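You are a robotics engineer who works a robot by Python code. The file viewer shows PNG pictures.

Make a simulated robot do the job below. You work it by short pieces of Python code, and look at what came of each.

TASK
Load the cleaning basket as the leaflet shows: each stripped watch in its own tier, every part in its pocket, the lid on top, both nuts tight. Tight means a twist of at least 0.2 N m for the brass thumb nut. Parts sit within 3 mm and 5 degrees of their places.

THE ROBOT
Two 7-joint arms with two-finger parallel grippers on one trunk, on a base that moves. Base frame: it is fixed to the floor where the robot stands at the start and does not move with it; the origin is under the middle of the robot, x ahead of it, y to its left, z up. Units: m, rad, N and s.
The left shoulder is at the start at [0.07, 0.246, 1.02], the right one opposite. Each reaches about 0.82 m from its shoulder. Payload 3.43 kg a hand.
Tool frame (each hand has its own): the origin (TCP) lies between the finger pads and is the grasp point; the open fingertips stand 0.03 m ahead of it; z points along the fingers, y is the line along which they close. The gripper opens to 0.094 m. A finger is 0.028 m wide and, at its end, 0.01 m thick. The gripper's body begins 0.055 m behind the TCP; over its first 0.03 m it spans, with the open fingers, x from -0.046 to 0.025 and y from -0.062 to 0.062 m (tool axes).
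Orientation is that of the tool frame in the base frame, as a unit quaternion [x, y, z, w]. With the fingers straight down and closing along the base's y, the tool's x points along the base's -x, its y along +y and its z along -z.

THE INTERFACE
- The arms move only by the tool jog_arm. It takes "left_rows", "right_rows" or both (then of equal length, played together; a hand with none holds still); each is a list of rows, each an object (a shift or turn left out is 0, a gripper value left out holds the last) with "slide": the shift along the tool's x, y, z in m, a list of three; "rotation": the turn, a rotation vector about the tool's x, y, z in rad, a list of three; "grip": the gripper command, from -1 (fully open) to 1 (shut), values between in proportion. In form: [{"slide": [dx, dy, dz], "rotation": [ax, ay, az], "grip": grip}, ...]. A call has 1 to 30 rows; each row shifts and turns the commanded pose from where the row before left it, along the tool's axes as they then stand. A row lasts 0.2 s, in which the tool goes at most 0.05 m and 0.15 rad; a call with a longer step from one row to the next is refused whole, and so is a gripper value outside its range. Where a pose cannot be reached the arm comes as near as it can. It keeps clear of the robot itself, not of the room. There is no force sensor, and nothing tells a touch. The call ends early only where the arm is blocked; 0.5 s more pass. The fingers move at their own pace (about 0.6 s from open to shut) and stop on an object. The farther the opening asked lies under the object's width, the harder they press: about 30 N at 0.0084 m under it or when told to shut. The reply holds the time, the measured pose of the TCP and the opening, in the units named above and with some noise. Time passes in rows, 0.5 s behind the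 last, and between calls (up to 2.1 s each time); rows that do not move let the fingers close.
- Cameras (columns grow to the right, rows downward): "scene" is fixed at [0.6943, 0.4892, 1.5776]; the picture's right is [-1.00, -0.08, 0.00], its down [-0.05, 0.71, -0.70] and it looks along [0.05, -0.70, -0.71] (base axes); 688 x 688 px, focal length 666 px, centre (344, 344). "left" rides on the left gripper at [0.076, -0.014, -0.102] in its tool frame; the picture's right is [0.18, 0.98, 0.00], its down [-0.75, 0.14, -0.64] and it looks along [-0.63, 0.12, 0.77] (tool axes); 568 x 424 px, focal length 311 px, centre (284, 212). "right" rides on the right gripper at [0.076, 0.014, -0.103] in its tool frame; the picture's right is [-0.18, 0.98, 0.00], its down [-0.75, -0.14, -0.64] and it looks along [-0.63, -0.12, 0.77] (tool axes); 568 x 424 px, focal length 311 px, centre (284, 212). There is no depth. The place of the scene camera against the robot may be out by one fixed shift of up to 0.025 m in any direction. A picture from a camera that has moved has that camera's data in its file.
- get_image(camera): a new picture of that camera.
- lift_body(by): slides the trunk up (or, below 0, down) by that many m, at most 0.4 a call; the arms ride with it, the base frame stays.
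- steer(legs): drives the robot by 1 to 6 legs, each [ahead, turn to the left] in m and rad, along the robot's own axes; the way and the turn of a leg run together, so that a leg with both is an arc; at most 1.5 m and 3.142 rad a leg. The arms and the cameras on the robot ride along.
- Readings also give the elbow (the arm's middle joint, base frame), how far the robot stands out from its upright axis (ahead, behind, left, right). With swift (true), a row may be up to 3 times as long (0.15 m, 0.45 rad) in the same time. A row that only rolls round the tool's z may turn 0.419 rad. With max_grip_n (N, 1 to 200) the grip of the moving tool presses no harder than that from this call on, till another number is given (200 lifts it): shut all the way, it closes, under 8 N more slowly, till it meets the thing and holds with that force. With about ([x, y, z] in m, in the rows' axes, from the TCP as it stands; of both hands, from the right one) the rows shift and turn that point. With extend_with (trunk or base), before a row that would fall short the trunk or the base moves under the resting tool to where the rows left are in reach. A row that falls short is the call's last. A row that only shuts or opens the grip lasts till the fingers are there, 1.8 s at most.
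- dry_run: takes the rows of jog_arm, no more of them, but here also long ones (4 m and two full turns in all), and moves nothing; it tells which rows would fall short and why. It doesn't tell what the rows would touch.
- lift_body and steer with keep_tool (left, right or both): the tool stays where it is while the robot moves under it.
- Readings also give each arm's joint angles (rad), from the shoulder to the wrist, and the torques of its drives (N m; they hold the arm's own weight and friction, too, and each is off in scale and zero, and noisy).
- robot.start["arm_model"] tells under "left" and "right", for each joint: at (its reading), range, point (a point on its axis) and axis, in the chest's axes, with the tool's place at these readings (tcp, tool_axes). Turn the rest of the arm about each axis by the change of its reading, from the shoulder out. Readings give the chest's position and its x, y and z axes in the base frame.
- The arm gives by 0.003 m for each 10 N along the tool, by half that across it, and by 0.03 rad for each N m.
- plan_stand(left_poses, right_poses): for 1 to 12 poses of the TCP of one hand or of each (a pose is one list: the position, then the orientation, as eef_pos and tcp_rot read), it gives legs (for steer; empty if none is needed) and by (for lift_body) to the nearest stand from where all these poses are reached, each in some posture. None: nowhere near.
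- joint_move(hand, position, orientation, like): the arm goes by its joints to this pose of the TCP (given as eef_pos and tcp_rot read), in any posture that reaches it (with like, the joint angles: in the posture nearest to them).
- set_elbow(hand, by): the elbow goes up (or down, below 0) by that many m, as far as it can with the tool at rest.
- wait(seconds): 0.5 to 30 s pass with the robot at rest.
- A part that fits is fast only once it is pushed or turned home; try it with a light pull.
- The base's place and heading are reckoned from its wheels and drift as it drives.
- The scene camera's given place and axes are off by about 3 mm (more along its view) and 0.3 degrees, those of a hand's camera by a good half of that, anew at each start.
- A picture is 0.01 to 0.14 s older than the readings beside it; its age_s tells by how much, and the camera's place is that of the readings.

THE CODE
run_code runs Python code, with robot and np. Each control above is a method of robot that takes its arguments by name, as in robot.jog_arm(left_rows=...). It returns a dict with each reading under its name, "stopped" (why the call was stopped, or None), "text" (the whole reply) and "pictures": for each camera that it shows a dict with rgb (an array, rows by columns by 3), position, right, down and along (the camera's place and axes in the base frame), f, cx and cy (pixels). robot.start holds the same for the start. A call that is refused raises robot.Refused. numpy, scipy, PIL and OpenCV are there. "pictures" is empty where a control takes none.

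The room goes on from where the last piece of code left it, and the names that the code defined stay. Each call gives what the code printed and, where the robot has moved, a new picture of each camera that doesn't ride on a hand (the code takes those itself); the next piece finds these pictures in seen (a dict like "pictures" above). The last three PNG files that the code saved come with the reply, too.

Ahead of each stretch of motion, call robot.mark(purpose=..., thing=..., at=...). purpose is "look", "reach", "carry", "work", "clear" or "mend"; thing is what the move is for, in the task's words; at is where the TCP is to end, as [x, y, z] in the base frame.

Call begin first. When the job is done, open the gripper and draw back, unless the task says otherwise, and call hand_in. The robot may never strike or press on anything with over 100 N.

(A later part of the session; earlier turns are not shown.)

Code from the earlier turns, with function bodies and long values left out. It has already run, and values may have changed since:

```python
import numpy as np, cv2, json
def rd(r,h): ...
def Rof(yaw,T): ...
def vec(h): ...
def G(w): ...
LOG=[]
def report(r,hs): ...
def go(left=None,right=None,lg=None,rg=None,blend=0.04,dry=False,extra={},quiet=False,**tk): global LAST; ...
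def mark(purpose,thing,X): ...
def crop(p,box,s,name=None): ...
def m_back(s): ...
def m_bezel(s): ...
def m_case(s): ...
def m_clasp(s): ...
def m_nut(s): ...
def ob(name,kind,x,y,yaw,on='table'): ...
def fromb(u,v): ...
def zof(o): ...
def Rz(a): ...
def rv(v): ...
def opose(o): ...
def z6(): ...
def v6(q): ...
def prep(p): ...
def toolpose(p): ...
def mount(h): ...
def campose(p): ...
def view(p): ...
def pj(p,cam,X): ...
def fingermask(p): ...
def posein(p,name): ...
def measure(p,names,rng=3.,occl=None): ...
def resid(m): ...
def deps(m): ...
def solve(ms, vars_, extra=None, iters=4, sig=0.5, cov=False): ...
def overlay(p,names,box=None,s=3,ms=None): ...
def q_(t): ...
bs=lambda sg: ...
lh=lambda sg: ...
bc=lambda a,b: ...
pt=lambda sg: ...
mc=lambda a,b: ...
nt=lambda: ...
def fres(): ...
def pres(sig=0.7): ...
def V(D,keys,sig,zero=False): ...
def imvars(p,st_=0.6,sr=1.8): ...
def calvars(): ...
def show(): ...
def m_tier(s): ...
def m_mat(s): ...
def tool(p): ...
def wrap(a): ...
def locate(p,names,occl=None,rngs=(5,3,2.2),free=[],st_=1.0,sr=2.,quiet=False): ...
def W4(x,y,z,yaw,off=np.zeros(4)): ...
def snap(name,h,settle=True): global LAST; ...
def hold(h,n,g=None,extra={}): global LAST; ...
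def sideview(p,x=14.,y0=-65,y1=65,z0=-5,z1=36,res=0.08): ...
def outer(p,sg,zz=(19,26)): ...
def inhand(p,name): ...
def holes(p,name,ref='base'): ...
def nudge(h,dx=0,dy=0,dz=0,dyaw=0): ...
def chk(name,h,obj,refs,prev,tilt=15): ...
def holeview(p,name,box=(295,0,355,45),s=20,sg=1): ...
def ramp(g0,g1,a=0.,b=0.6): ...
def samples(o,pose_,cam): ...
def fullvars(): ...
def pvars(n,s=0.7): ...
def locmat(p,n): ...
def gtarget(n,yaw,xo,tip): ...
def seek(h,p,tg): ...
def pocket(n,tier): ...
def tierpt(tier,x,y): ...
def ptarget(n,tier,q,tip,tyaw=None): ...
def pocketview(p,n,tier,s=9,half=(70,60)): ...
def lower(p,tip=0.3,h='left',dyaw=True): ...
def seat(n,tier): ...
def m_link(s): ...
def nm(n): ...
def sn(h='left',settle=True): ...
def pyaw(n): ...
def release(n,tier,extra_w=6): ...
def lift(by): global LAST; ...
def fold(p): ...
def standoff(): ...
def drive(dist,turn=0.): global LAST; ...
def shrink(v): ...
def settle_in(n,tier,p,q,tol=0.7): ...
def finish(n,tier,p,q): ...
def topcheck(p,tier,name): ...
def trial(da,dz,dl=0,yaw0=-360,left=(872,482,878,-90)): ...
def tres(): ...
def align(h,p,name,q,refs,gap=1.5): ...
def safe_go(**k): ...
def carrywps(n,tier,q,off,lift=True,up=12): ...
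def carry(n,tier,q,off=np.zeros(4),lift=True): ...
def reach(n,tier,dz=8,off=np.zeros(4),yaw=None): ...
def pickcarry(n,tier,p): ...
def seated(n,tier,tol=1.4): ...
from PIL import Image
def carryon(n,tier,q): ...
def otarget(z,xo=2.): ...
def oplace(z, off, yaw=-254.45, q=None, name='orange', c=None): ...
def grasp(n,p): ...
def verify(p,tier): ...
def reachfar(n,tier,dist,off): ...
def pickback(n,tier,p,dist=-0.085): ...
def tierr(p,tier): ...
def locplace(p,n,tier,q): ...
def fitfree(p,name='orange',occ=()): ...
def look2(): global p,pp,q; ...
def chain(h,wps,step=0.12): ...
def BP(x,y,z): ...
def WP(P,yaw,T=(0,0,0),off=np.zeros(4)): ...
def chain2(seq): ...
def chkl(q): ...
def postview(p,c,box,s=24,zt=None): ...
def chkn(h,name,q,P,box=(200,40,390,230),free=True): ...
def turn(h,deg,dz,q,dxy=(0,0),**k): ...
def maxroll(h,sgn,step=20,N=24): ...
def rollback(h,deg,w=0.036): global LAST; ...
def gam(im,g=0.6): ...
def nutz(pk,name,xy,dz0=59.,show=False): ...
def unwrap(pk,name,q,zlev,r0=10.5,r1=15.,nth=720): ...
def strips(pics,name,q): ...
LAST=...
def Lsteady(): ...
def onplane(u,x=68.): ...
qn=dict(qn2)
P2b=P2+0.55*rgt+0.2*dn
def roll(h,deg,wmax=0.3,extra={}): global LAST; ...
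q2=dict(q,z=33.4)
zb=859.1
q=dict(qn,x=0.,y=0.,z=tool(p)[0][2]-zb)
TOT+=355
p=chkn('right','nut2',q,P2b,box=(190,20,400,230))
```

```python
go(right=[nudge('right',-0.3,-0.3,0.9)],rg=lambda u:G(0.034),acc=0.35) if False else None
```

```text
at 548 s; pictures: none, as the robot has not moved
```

```python
hold('right',1,G(0.034))
if rd(LAST,'right')[0][2]<0.8913: go(right=[nudge('right',0,0,1.0)])
roll('right',355,wmax=0.32)
def meas(zb):
    p=sn('right',0); locate(p,['lid'],st_=1.5,rngs=(7,4,2.2),quiet=True)
    q=dict(qn,x=0.,y=0.,z=tool(p)[0][2]-zb); p['held']={'nut2':q}
    locate(p,['lid','nut2'],occl=['lid','nut2'],free=V(q,'xy',2.),st_=1.5,rngs=(7,4,2.2)); print({k:round(float(q[k]),2) for k in 'xyz'},posein(p,'nut2')[0].round(2),np.round(LAST['right_joint torques'],2))
    Image.fromarray(overlay(p,['lid','nut2'],(190,20,400,230),5,p['ms'])).save('a.png'); return p,q
p,q=meas(857.9)
```

```text
right t=550.8 pos [0.5843 0.3588 0.8904] err(mm) [-1.8 -1.9  3.5] roterr(deg) [ 0.01 -0.16  0.33] w 0.0343 q [ 0.79 -0.06  1.76  1.52  0.04  2.12  2.74] chest z 1.2529
1 rows
right t=551.3 pos [0.5836 0.359  0.8912] err(mm) [-2.4 -1.7  3.3] roterr(deg) [-0.07 -0.09  0.33] w 0.0343 q [ 0.79 -0.06  1.76  1.53  0.04  2.12  2.74] chest z 1.2529
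23 rows
right t=556.4 pos [0.5843 0.3588 0.8923] err(mm) [-1.8 -2.   4.4] roterr(deg) [0.16 0.01 0.38] w 0.0343 q [ 1.57 -0.18  1.07  1.52  1.24  1.26 -2.82] chest z 1.2554
   torques [20.33  0.18  5.08 -0.78  0.12 -0.06  0.05]
tool [584.81 360.86 891.84] 59.38 [0.04 0.19] true-cmd [-1.28  0.1   3.93] 0.44 dl [ 0.6  1.2  0.1  0.3  0.1 -1.1] sd [0.13 0.29 0.44 1.94 1.95 1.58 0.12 0.12]
   {'lid': (55, 0.2), 'nut2': (51, 0.22)}
{'x': 0.9, 'y': -0.27, 'z': 34.11} [584.61 360.06 857.73] [20.33  0.18  5.08 -0.78  0.12 -0.06  0.05]
at 557 s; pictures: scene, a.png
```

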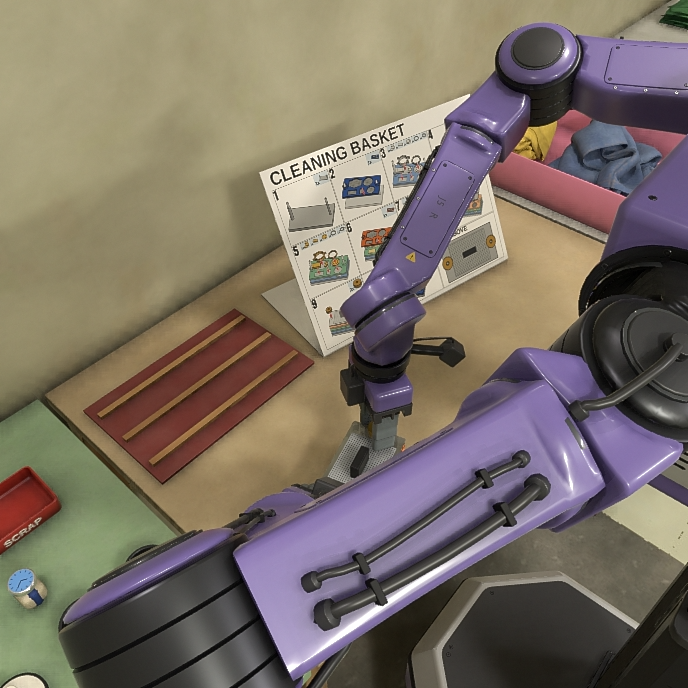

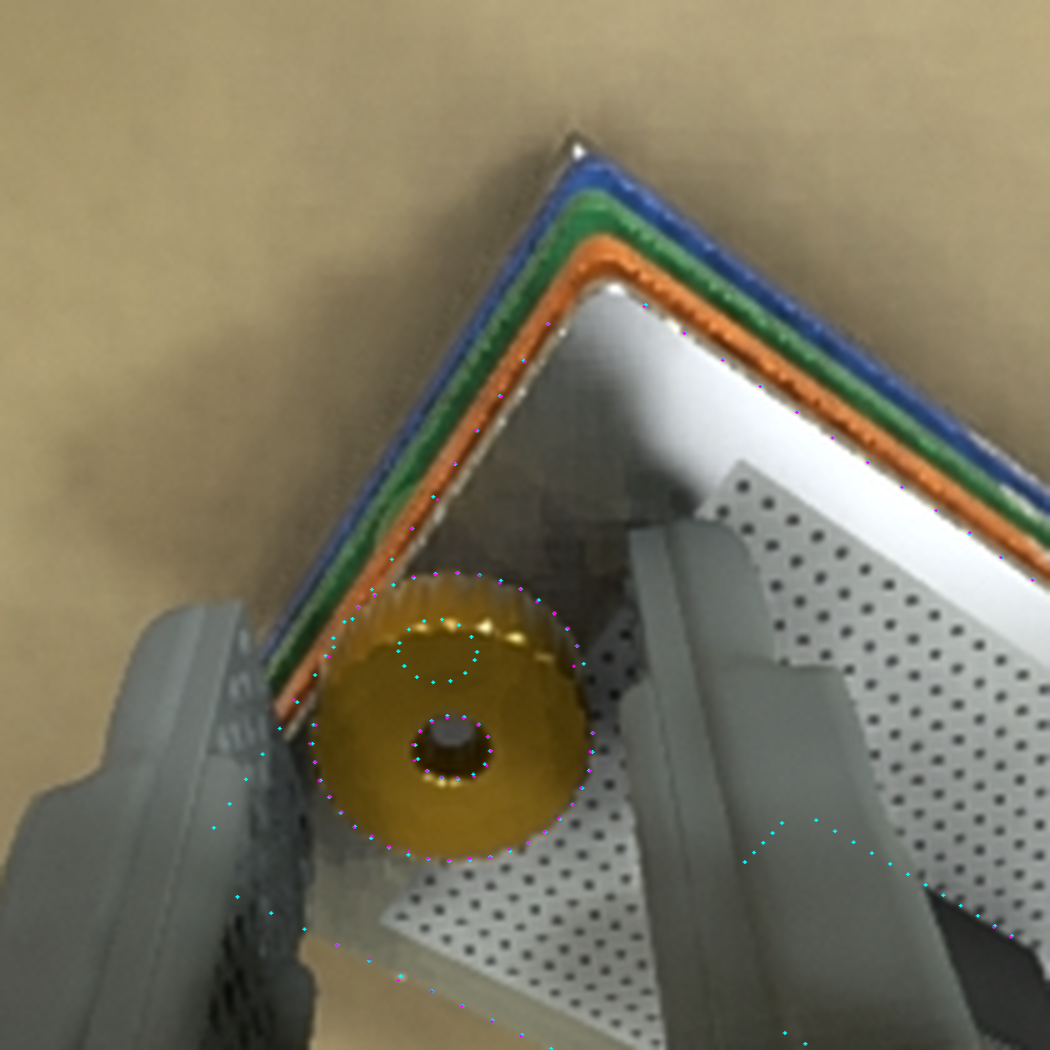

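```python
def tq(h='right',n=1):
    return round(LAST[h+'_joint torques'][6],3)
hold('right',1,1.,dict(max_grip_n=200))
pics=[sn('right',0)]; print('j7',tq(),LAST['right_width'])
q=dict(q,x=0.8,y=0.)
for deg in (190,165):
    turn('right',-deg,-1.2*deg/360,q); TOT+=deg
    pics.append(sn('right',0)); print(TOT,'j7',tq(),LAST['right_width'])
    if abs(tq())>0.2: break
Image.fromarray(np.hstack([np.array(gam(crop(k,(240,110,330,210),6),0.8)) for k in pics])).save('a.png')
```

```text
right t=559.1 pos [0.5845 0.3587 0.8923] err(mm) [-1.6 -2.1  4.4] roterr(deg) [ 0.08 -0.08  0.16] w 0.0234 q [ 1.57 -0.18  1.07  1.52  1.24  1.26 -2.82] chest z 1.2554
j7 0.02 0.0234
27 rows
right t=565.7 pos [0.584  0.3563 0.891 ] err(mm) [-1.2 -3.2  3.7] roterr(deg) [-0.01 -0.16  0.39] w 0.0233 q [ 1.25 -0.06  1.35  1.54  0.76  1.64  0.31] chest z 1.2535
   torques at stop [22.17 -3.24  6.5   1.48  0.07 -0.05  0.01]
1228 j7 0.01 0.0233
24 rows
right t=571.0 pos [0.5857 0.3583 0.8905] err(mm) [-0.4 -2.5  3.8] roterr(deg) [-0.07 -0.09  0.33] w 0.0233 q [ 0.8  -0.05  1.75  1.52  0.06  2.11  2.75] chest z 1.2545
   torques at stop [ 18.6  -10.82   5.24   4.43   0.04   0.13   0.11]
1393 j7 0.11 0.0233
at 571 s; pictures: scene, a.png
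```

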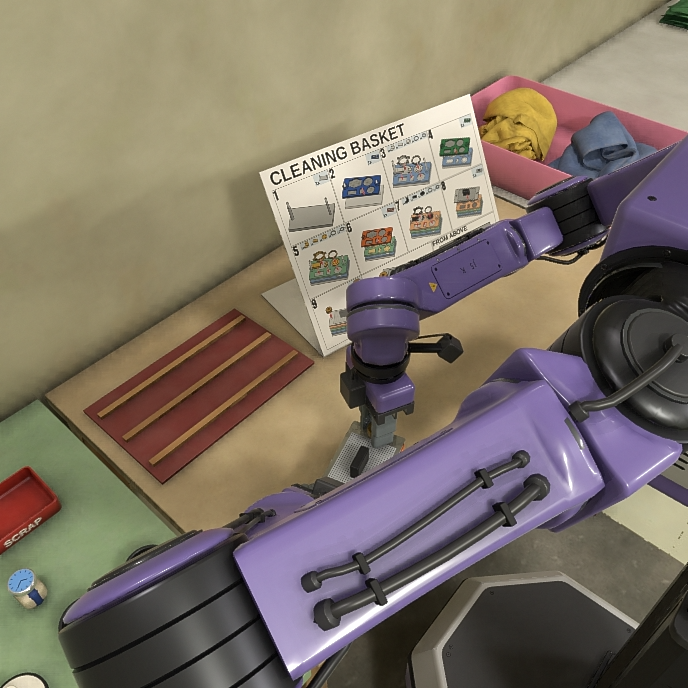

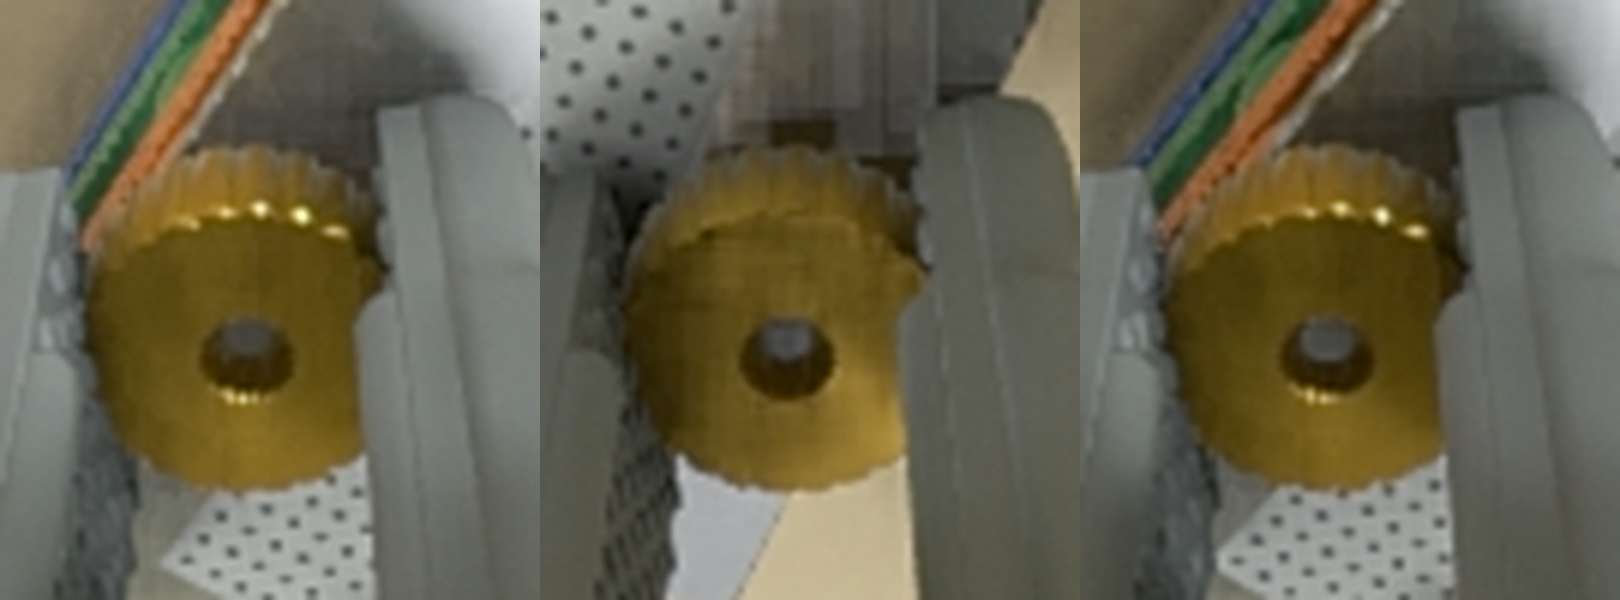

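```python
hold('right',1,G(0.034))
if rd(LAST,'right')[0][2]<0.8903: go(right=[nudge('right',0,0,1.0)])
roll('right',340,wmax=0.32)
p,q=meas(856.6)
```

```text
right t=574.5 pos [0.5846 0.3596 0.8918] err(mm) [-1.4 -1.2  5.1] roterr(deg) [-0.06 -0.25  0.33] w 0.0341 q [ 0.8  -0.06  1.75  1.52  0.06  2.11  2.75] chest z 1.2545
22 rows
right t=579.5 pos [0.584  0.3582 0.8917] err(mm) [-2.1 -2.5  5. ] roterr(deg) [-0.07  0.09  0.56] w 0.0341 q [ 1.56 -0.17  1.09  1.53  1.22  1.29 -2.57] chest z 1.2538
   torques [20.39  0.01  5.06 -1.22  0.18  0.06  0.05]
tool [584.33 360.51 891.84] 44.55 [-0.09  0.01] true-cmd [-1.7  -0.28  5.11] 0.61 dl [ 0.5  1.5 -0.2  0.8  0.5 -1. ] sd [0.15 0.35 0.37 1.9  1.94 1.59 0.12 0.1 ]
   {'lid': (80, 0.4), 'nut2': (52, 0.26)}
{'x': 0.34, 'y': -1.54, 'z': 35.56} [585.12 359.18 856.28] [20.39  0.01  5.06 -1.22  0.18  0.06  0.05]
at 580 s; pictures: scene, a.png
```

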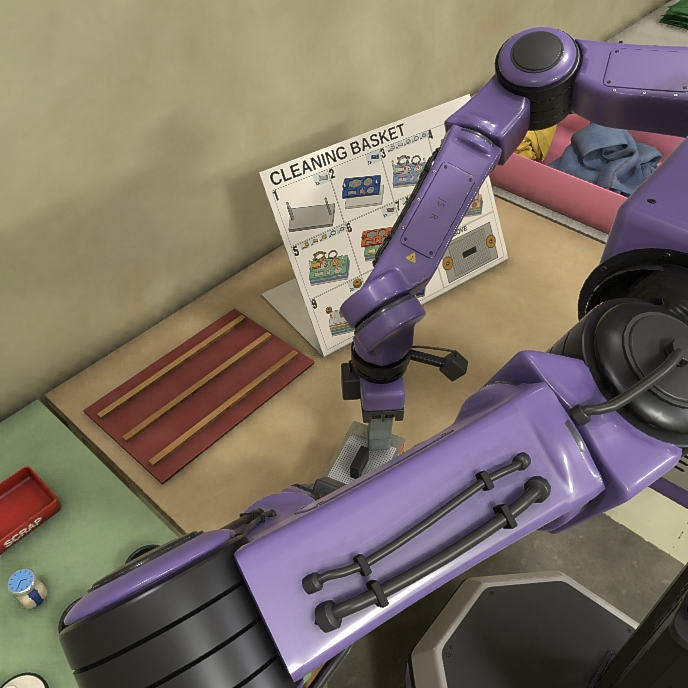

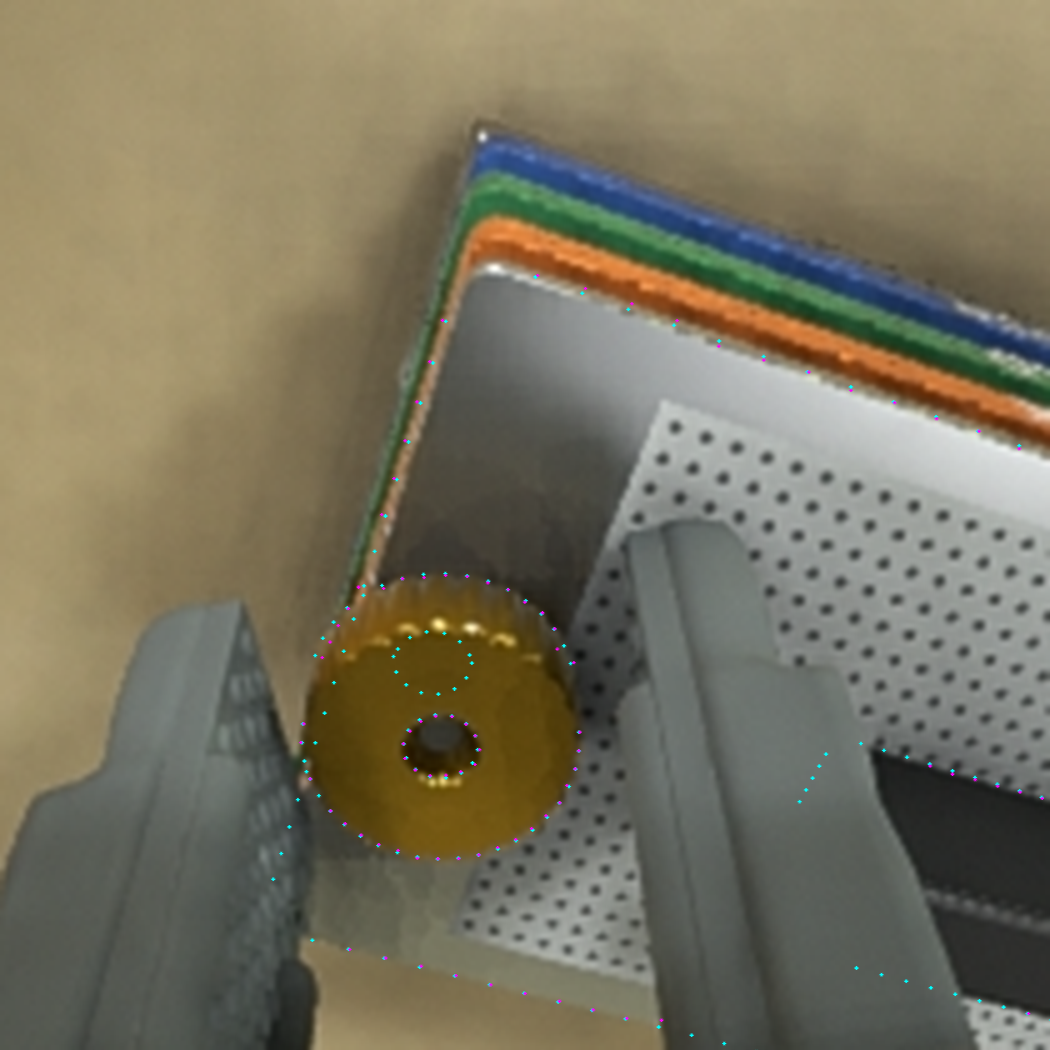

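```python
go(right=[nudge('right',0.7,-1.1,-1.0)],acc=0.08)
hold('right',1,1.,dict(max_grip_n=200))
p,q=meas(856.5); pics=[p]; print('j7',tq(),LAST['right_width'])
q=dict(q,y=0.)
for deg in (110,45,37):
    turn('right',-deg,-1.0*deg/360,q); TOT+=deg
    pics.append(sn('right',0)); print(TOT,'j7',tq(),LAST['right_width'])
    if abs(tq()-0.06)>0.2: break
Image.fromarray(np.hstack([np.array(gam(crop(k,(240,110,330,210),5),0.8)) for k in pics])).save('a.png')
Image.fromarray(strips(pics,'nut2',q)).save('b.png')
```

```text
2 rows
right t=582.4 pos [0.585  0.3568 0.8915] err(mm) [-1.7 -2.9  5.8] roterr(deg) [-0.07  0.09  0.44] w 0.0341 q [ 1.56 -0.17  1.09  1.53  1.22  1.29 -2.57] chest z 1.2538
right t=583.1 pos [0.5844 0.3571 0.8908] err(mm) [-2.3 -2.6  5.1] roterr(deg) [-0.07  0.09  0.44] w 0.0252 q [ 1.56 -0.17  1.09  1.53  1.22  1.29 -2.57] chest z 1.2538
tool [584.66 359.27 890.65] 44.36 [-0.09  0.  ] true-cmd [-2.07 -0.42  4.92] 0.42 dl [ 0.8  2.3 -0.5  1.   0.9 -1.1] sd [0.14 0.17 0.3  1.88 1.95 1.52 0.13 0.16]
   {'lid': (81, 0.39), 'nut2': (37, 0.32)}
{'x': -0.51, 'y': 0.1, 'z': 34.06} [584.9  359.7  856.59] [20.87  1.08  4.75 -1.09 -0.12  0.14  0.09]
j7 0.09 0.0252
17 rows
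right t=587.0 pos [0.585  0.3584 0.8908] err(mm) [-1.9 -2.1  5.4] roterr(deg) [ 0.02 -0.36  0.55] w 0.0252 q [ 1.38 -0.1   1.23  1.53  0.96  1.48 -0.74] chest z 1.254
   torques at stop [19.12 -0.97  5.58 -0.01 -0.01  0.16  0.29]
1503 j7 0.29 0.0252
at 587 s; pictures: scene, a.png, b.png
```

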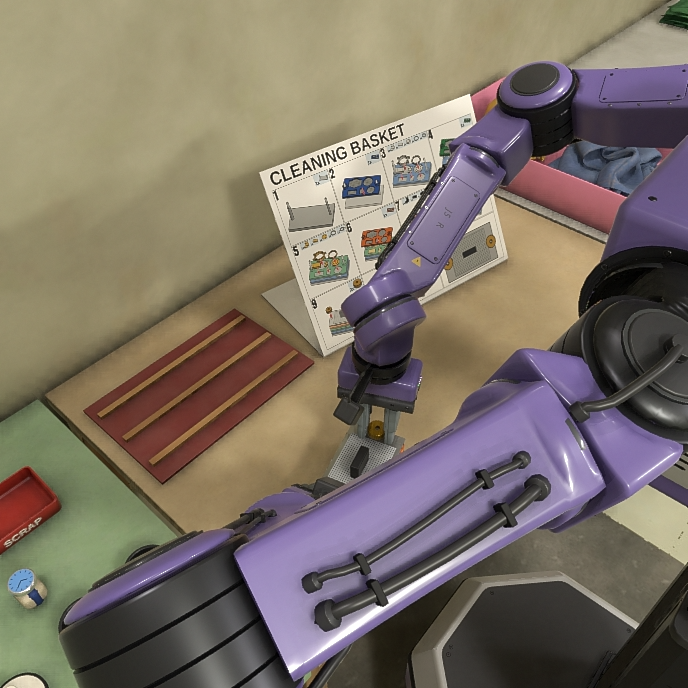

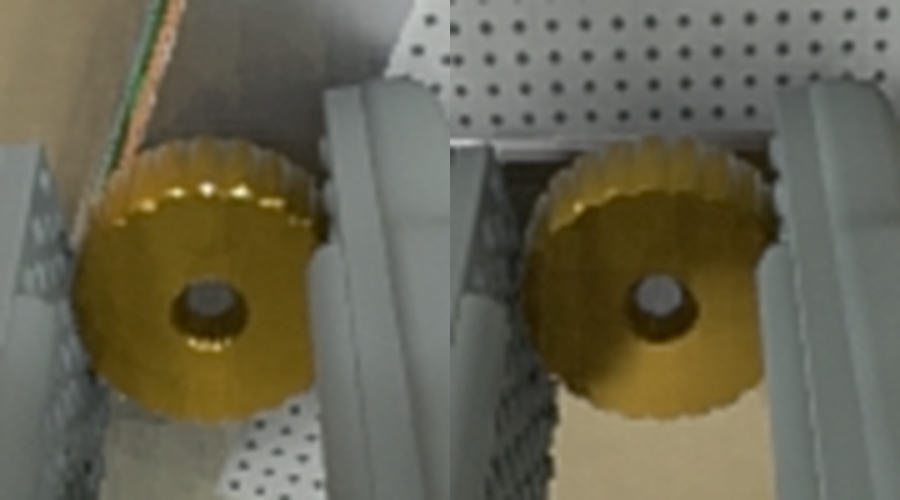

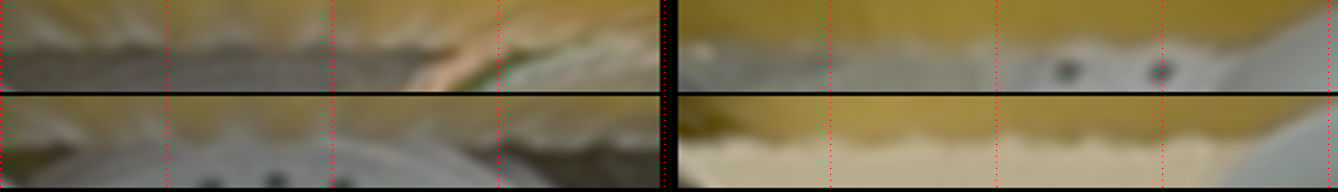

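```python
def tqs(h,n=4):
    global LAST
    v=[LAST[h+'_joint torques'][6]]
    for i in range(n):
        r=robot.get_image(camera=h)
        if h+'_joint torques' in r: v.append(r[h+'_joint torques'][6])
    return np.round(v,2)
print(tqs('right'))
turn('right',-30,0.,q); TOT+=30
pics.append(sn('right',0)); print(TOT,'j7',tqs('right'),LAST['right_width'])
Image.fromarray(np.hstack([np.array(gam(crop(k,(240,110,330,210),5),0.8)) for k in pics])).save('a.png')
Image.fromarray(strips(pics,'nut2',q)).save('b.png')
```

```text
[0.29]
7 rows
right t=588.7 pos [0.5852 0.3585 0.8908] err(mm) [-1.9 -2.   5.4] roterr(deg) [-0.16 -0.04  1.02] w 0.0232 q [ 1.33 -0.09  1.28  1.52  0.88  1.55 -0.26] chest z 1.2539
   torques at stop [20.33 -2.71  6.11 -0.53 -0.47 -0.23  0.31]
1533 j7 [0.31] 0.0232
at 589 s; pictures: scene, a.png, b.png
```

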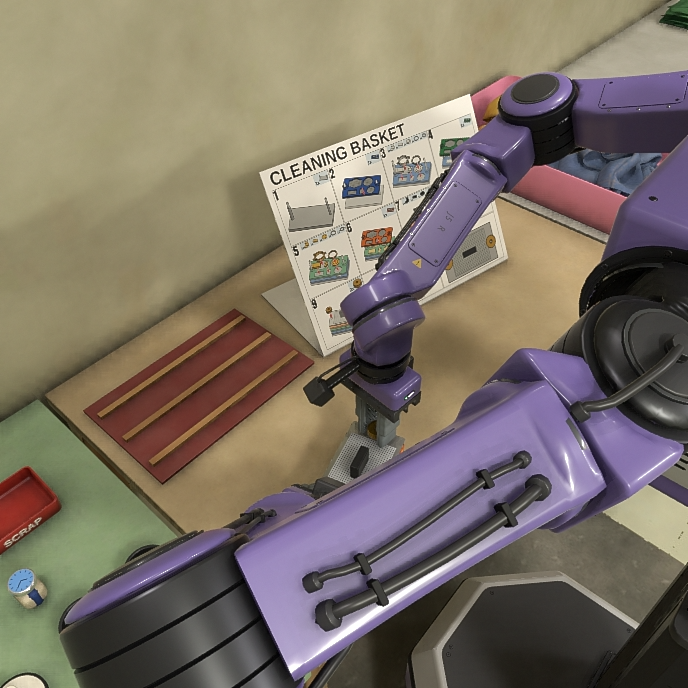

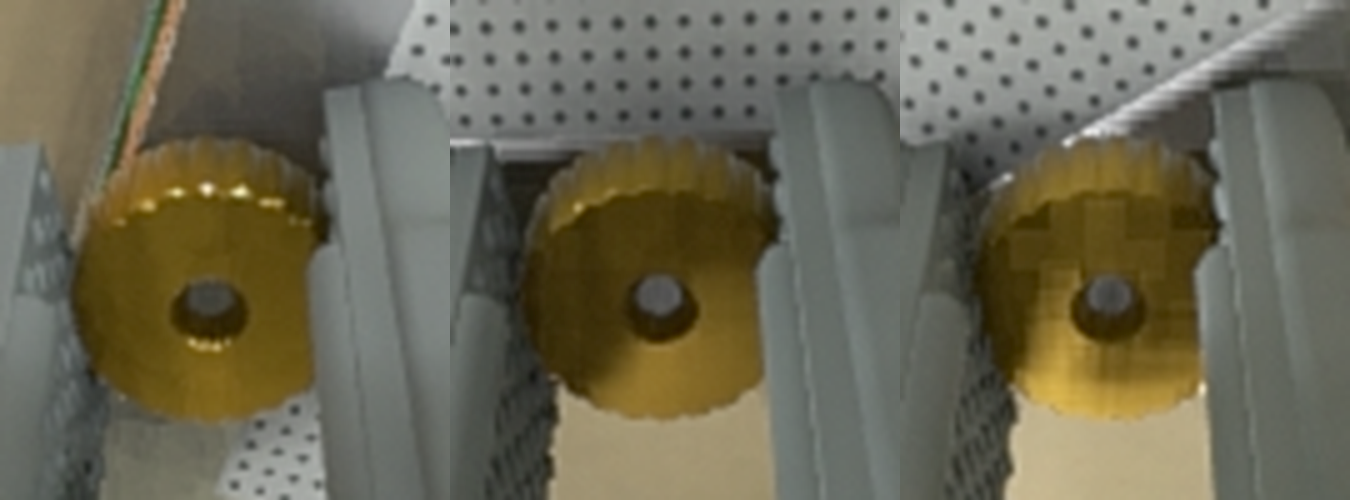

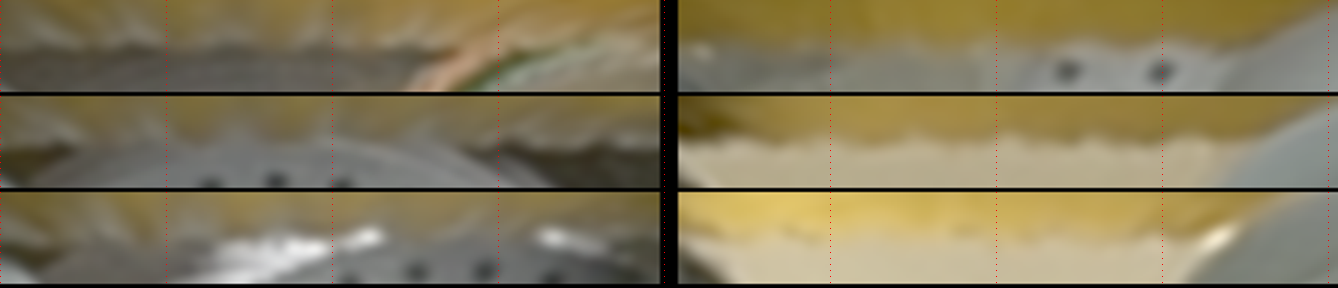

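```python
turn('right',-16,0.,q); TOT+=16
pics.append(sn('right',0)); v=[tq()]; print(TOT,'j7',v,LAST['right_width'])
for i in range(2):
    LAST=robot.wait(seconds=0.5); v.append(tq())
print(v,LAST['right_width'])
Image.fromarray(np.hstack([np.array(gam(crop(k,(240,110,330,210),4),0.8)) for k in pics])).save('a.png')
Image.fromarray(strips(pics,'nut2',q)).save('b.png')
# free readings of the right wrist drive, for the zero
z=[r['right_joint torques'][6] for r,c in LOG[-32:-6] if 'right_joint torques' in r]; print(np.round(z,2),np.mean(z),np.std(z))
```

```text
5 rows
right t=590.1 pos [0.5853 0.3586 0.8908] err(mm) [-2.  -1.9  5.4] roterr(deg) [-0.16 -0.02  0.47] w 0.0232 q [ 1.3  -0.08  1.31  1.52  0.83  1.58  0.01] chest z 1.254
   torques at stop [19.36 -4.43  6.28  0.14 -0.27 -0.41  0.34]
1549 j7 [0.34] 0.0232
[0.34, 0.22, 0.12] 0.0232
[0.07 0.04 0.09 0.02 0.12 0.09 0.02 0.03 0.09 0.01 0.13 0.04 0.13 0.04 0.08 0.11 0.09 0.05 0.11 0.02 0.04 0.05 0.02 0.01 0.11 0.05] 0.06384615384615386 0.038638056476536495
at 591 s; pictures: scene, a.png, b.png
```

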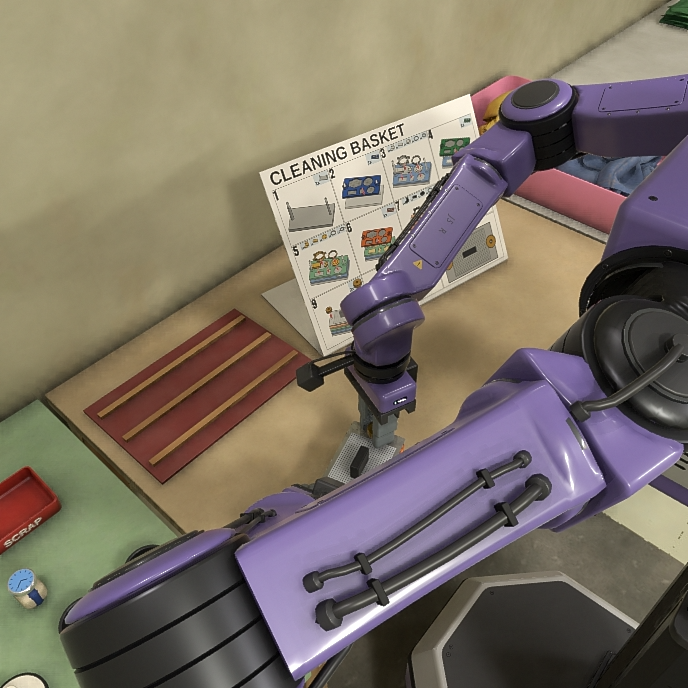

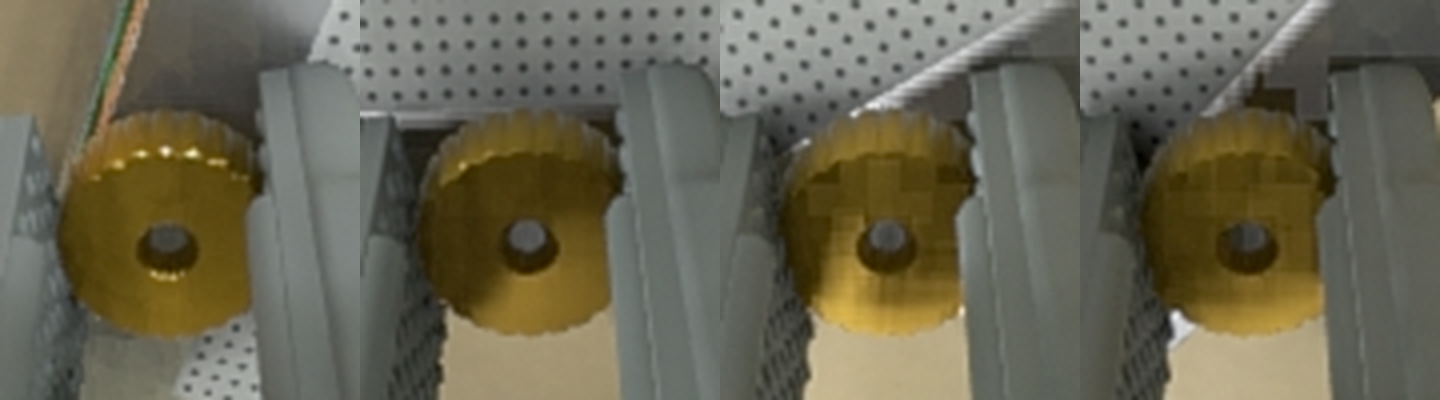

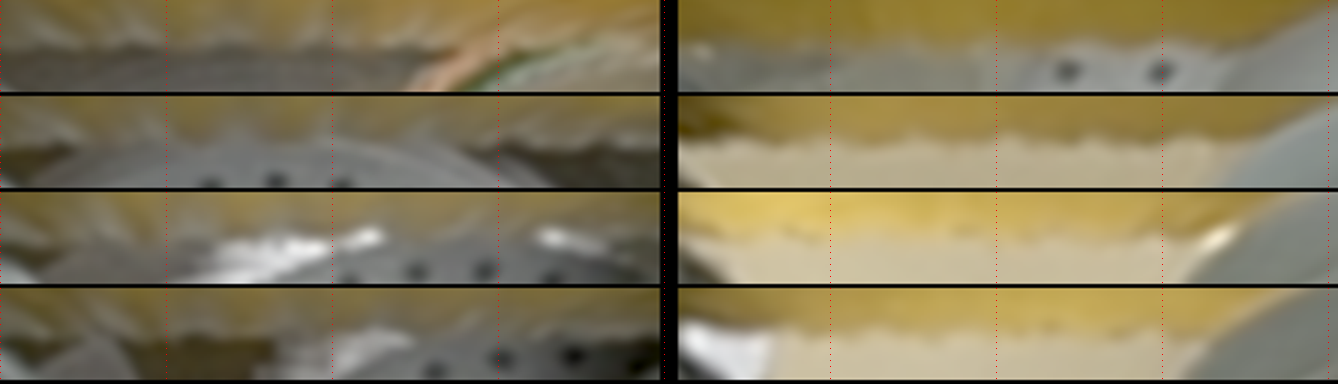

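```python
turn('right',-22,0.,q); TOT+=22
pics.append(sn('right',0)); v=[tq()]; print(TOT,'j7',v,LAST['right_width'])
Image.fromarray(np.hstack([np.array(gam(crop(k,(240,110,330,210),4),0.8)) for k in pics[1:]])).save('a.png')
Image.fromarray(strips(pics,'nut2',q)).save('b.png')
```

```text
6 rows
right t=592.5 pos [0.5854 0.3584 0.8907] err(mm) [-2.  -2.   5.3] roterr(deg) [-0.01 -0.16  0.74] w 0.0232 q [ 1.24 -0.06  1.36  1.52  0.74  1.65  0.35] chest z 1.2535
   torques at stop [17.74 -5.31  5.72  1.32  0.31  0.    0.36]
1571 j7 [0.36] 0.0232
at 593 s; pictures: scene, a.png, b.png
```

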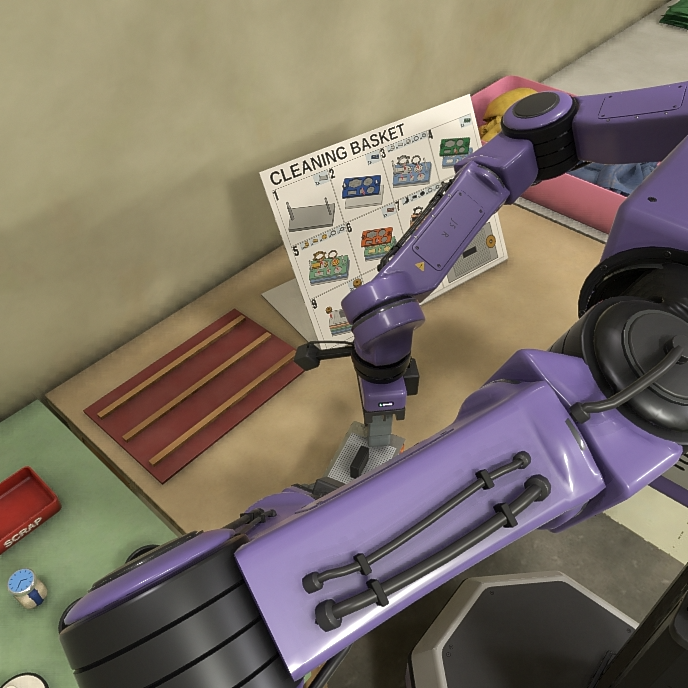

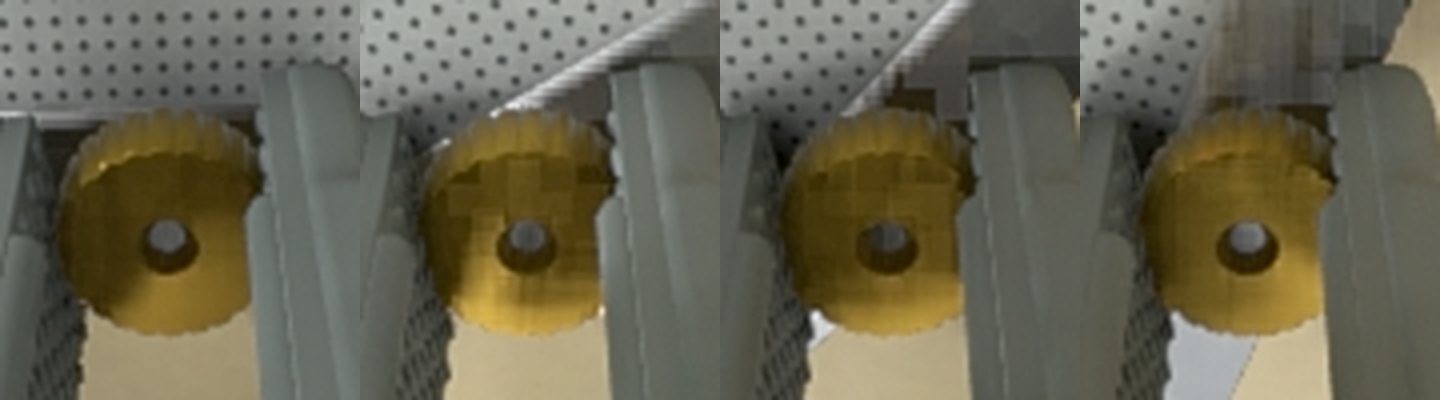

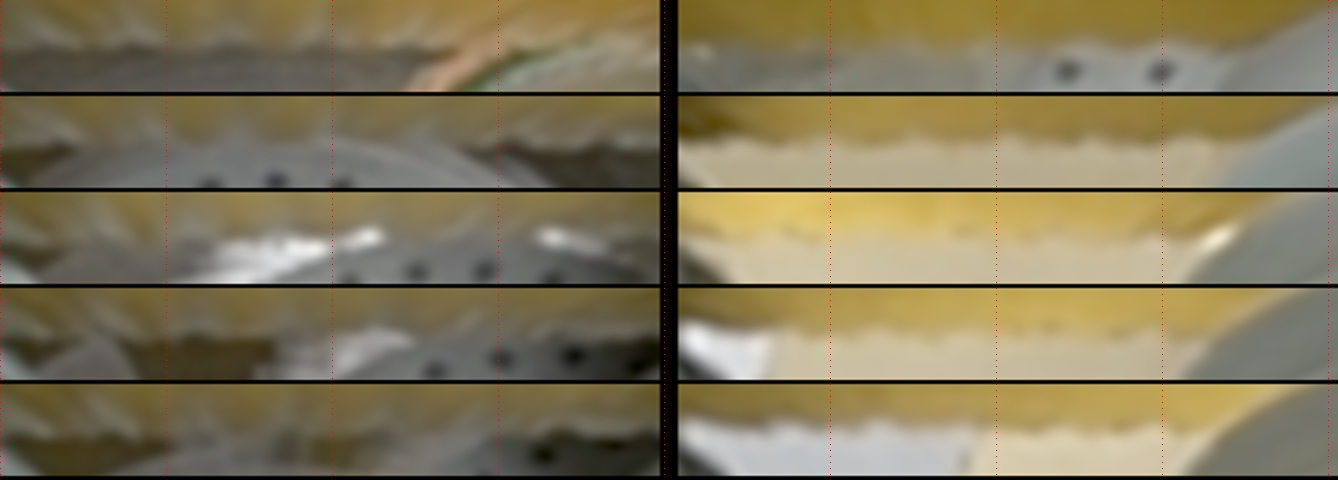

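```python
turn('right',-25,0.,q); TOT+=25
pics.append(sn('right',0)); v=[tq()]; print(TOT,'j7',v,LAST['right_width'])
Image.fromarray(np.hstack([np.array(gam(crop(k,(240,110,330,210),4),0.8)) for k in pics[2:]])).save('a.png')
Image.fromarray(strips(pics[2:],'nut2',q)).save('b.png')
pl=sn('left',0)
Image.fromarray(gam(crop(pl,(170,20,420,280),4),0.65)).rotate(188).save('c.png')
```

```text
6 rows
right t=594.0 pos [0.5848 0.358  0.8906] err(mm) [-2.8 -2.3  5.2] roterr(deg) [ 0.05 -0.1   1.17] w 0.0242 q [ 1.18 -0.04  1.41  1.53  0.66  1.7   0.74] chest z 1.2535
   torques at stop [18.43 -3.1   5.5   1.4   0.04  0.17  0.51]
1596 j7 [0.51] 0.0242
at 594 s; pictures: scene, a.png, b.png, c.png
```

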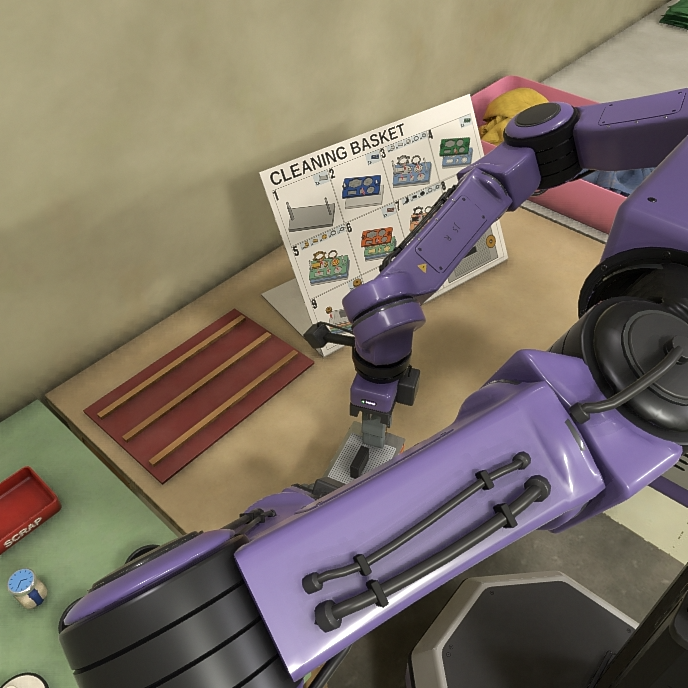

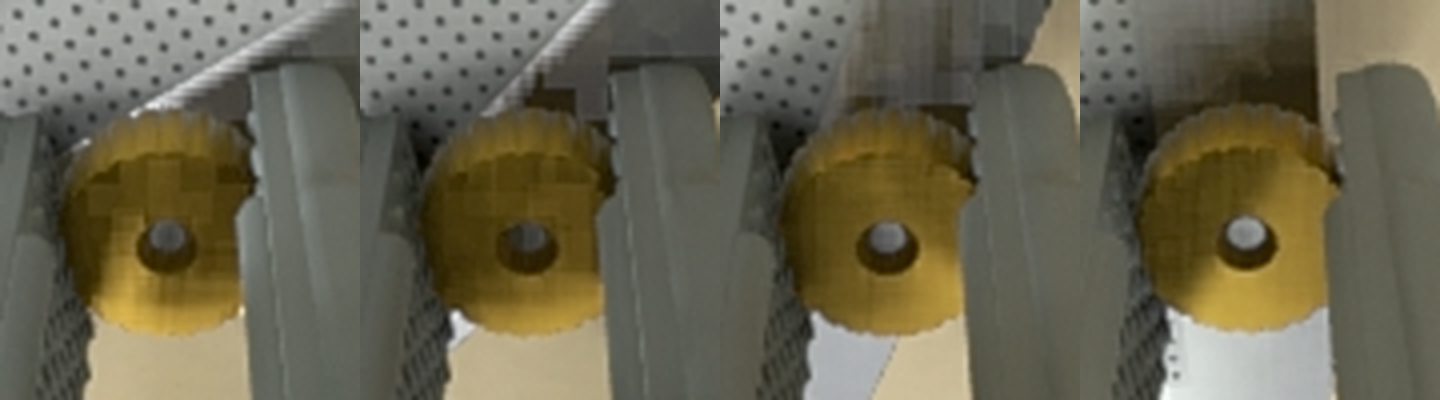

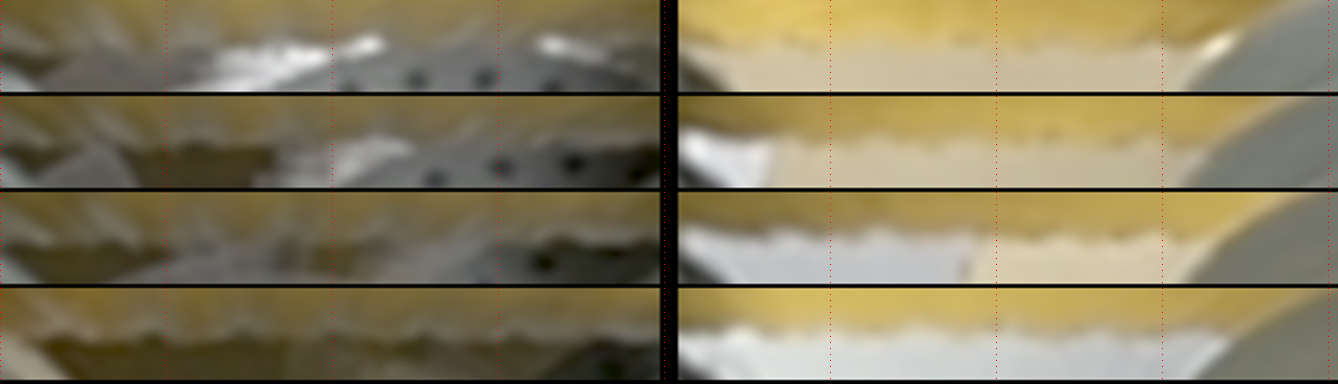

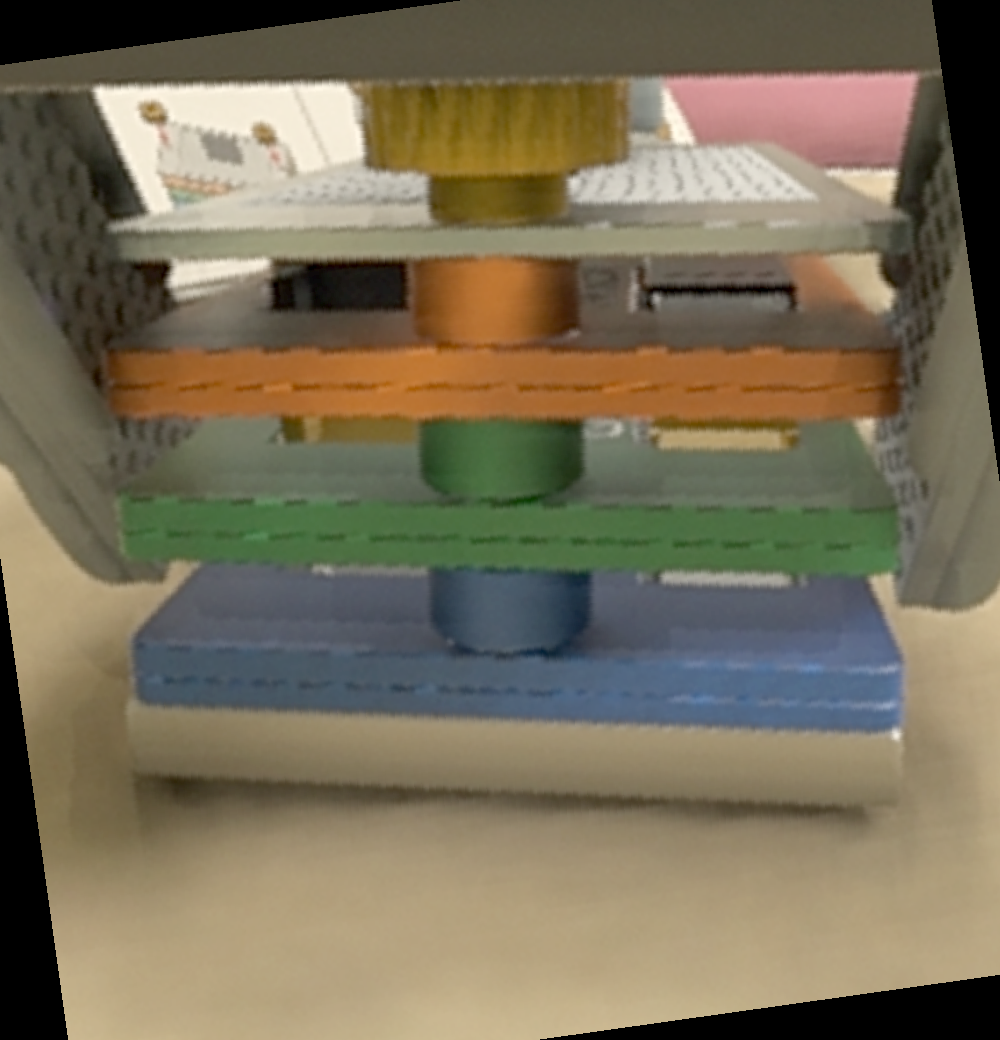

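```python
cr=vec('right'); cl=vec('left'); zl=Rof(cl[3],cl[4:])[:,2]; print(zl)
wr=[[cr[0],cr[1],0.945,cr[3]],[0.53,0.25,1.0,cr[3]]]
l1=cl.copy(); l1[:3]-=0.09*zl; l2=cl.copy(); l2[:3]-=0.14*zl; l2[2]+=0.02
wl=[list(l1),list(l2)]
r=go(left=wl,right=wr,dry=True)
assert 'every row' in r['text']
mark('clear','cleaning basket',np.array(wr[-1][:3]))
LAST=robot.jog_arm(right_rows=[{'grip':float(G(0.036))}],left_rows=[{'grip':-1.0}]); report(LAST,['left','right'])
assert LAST['left_width']>0.088 and LAST['right_width']>0.030
go(left=wl,right=wr,rg=ramp(G(0.036),-1,0.5,0.95),lg=-1)
pl=sn('left'); pr=sn('right',0)
Image.fromarray(pl['rgb']).resize((1136,848),Image.LANCZOS).save('a.png')
Image.fromarray(pr['rgb']).resize((1136,848),Image.LANCZOS).save('b.png')
```

```text
[ 0.1794 -0.6446 -0.7431]
7 rows: every row is in reach
left t=594.7 pos [0.5532 0.4703 0.8448] err(mm) [ 0.2 -1.5  6.9] roterr(deg) [-0.11  0.05  0.48] w 0.0942 q [ 1.93  1.31  0.2   2.13 -0.39 -0.19 -1.9 ] chest z 1.2535
right t=594.7 pos [0.585  0.3581 0.8905] err(mm) [-2.6 -2.1  5.1] roterr(deg) [ 0.11 -0.2   0.25] w 0.0359 q [ 1.18 -0.04  1.41  1.53  0.66  1.71  0.75] chest z 1.2535
7 rows
left t=596.7 pos [0.5274 0.5578 0.9691] err(mm) [-0.5 -4.3  7.2] roterr(deg) [-0.11  0.05  0.48] w 0.0942 q [ 2.96  0.87 -0.81  2.32  0.45 -0.62 -2.39] chest z 1.2549
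right t=596.7 pos [0.5268 0.2446 1.0017] err(mm) [-3.2 -5.4  1.7] roterr(deg) [ 0.26 -0.25  0.13] w 0.0935 q [1.37 0.34 1.51 2.19 0.72 1.91 0.87] chest z 1.2549
at 597 s; pictures: scene, a.png, b.png
```

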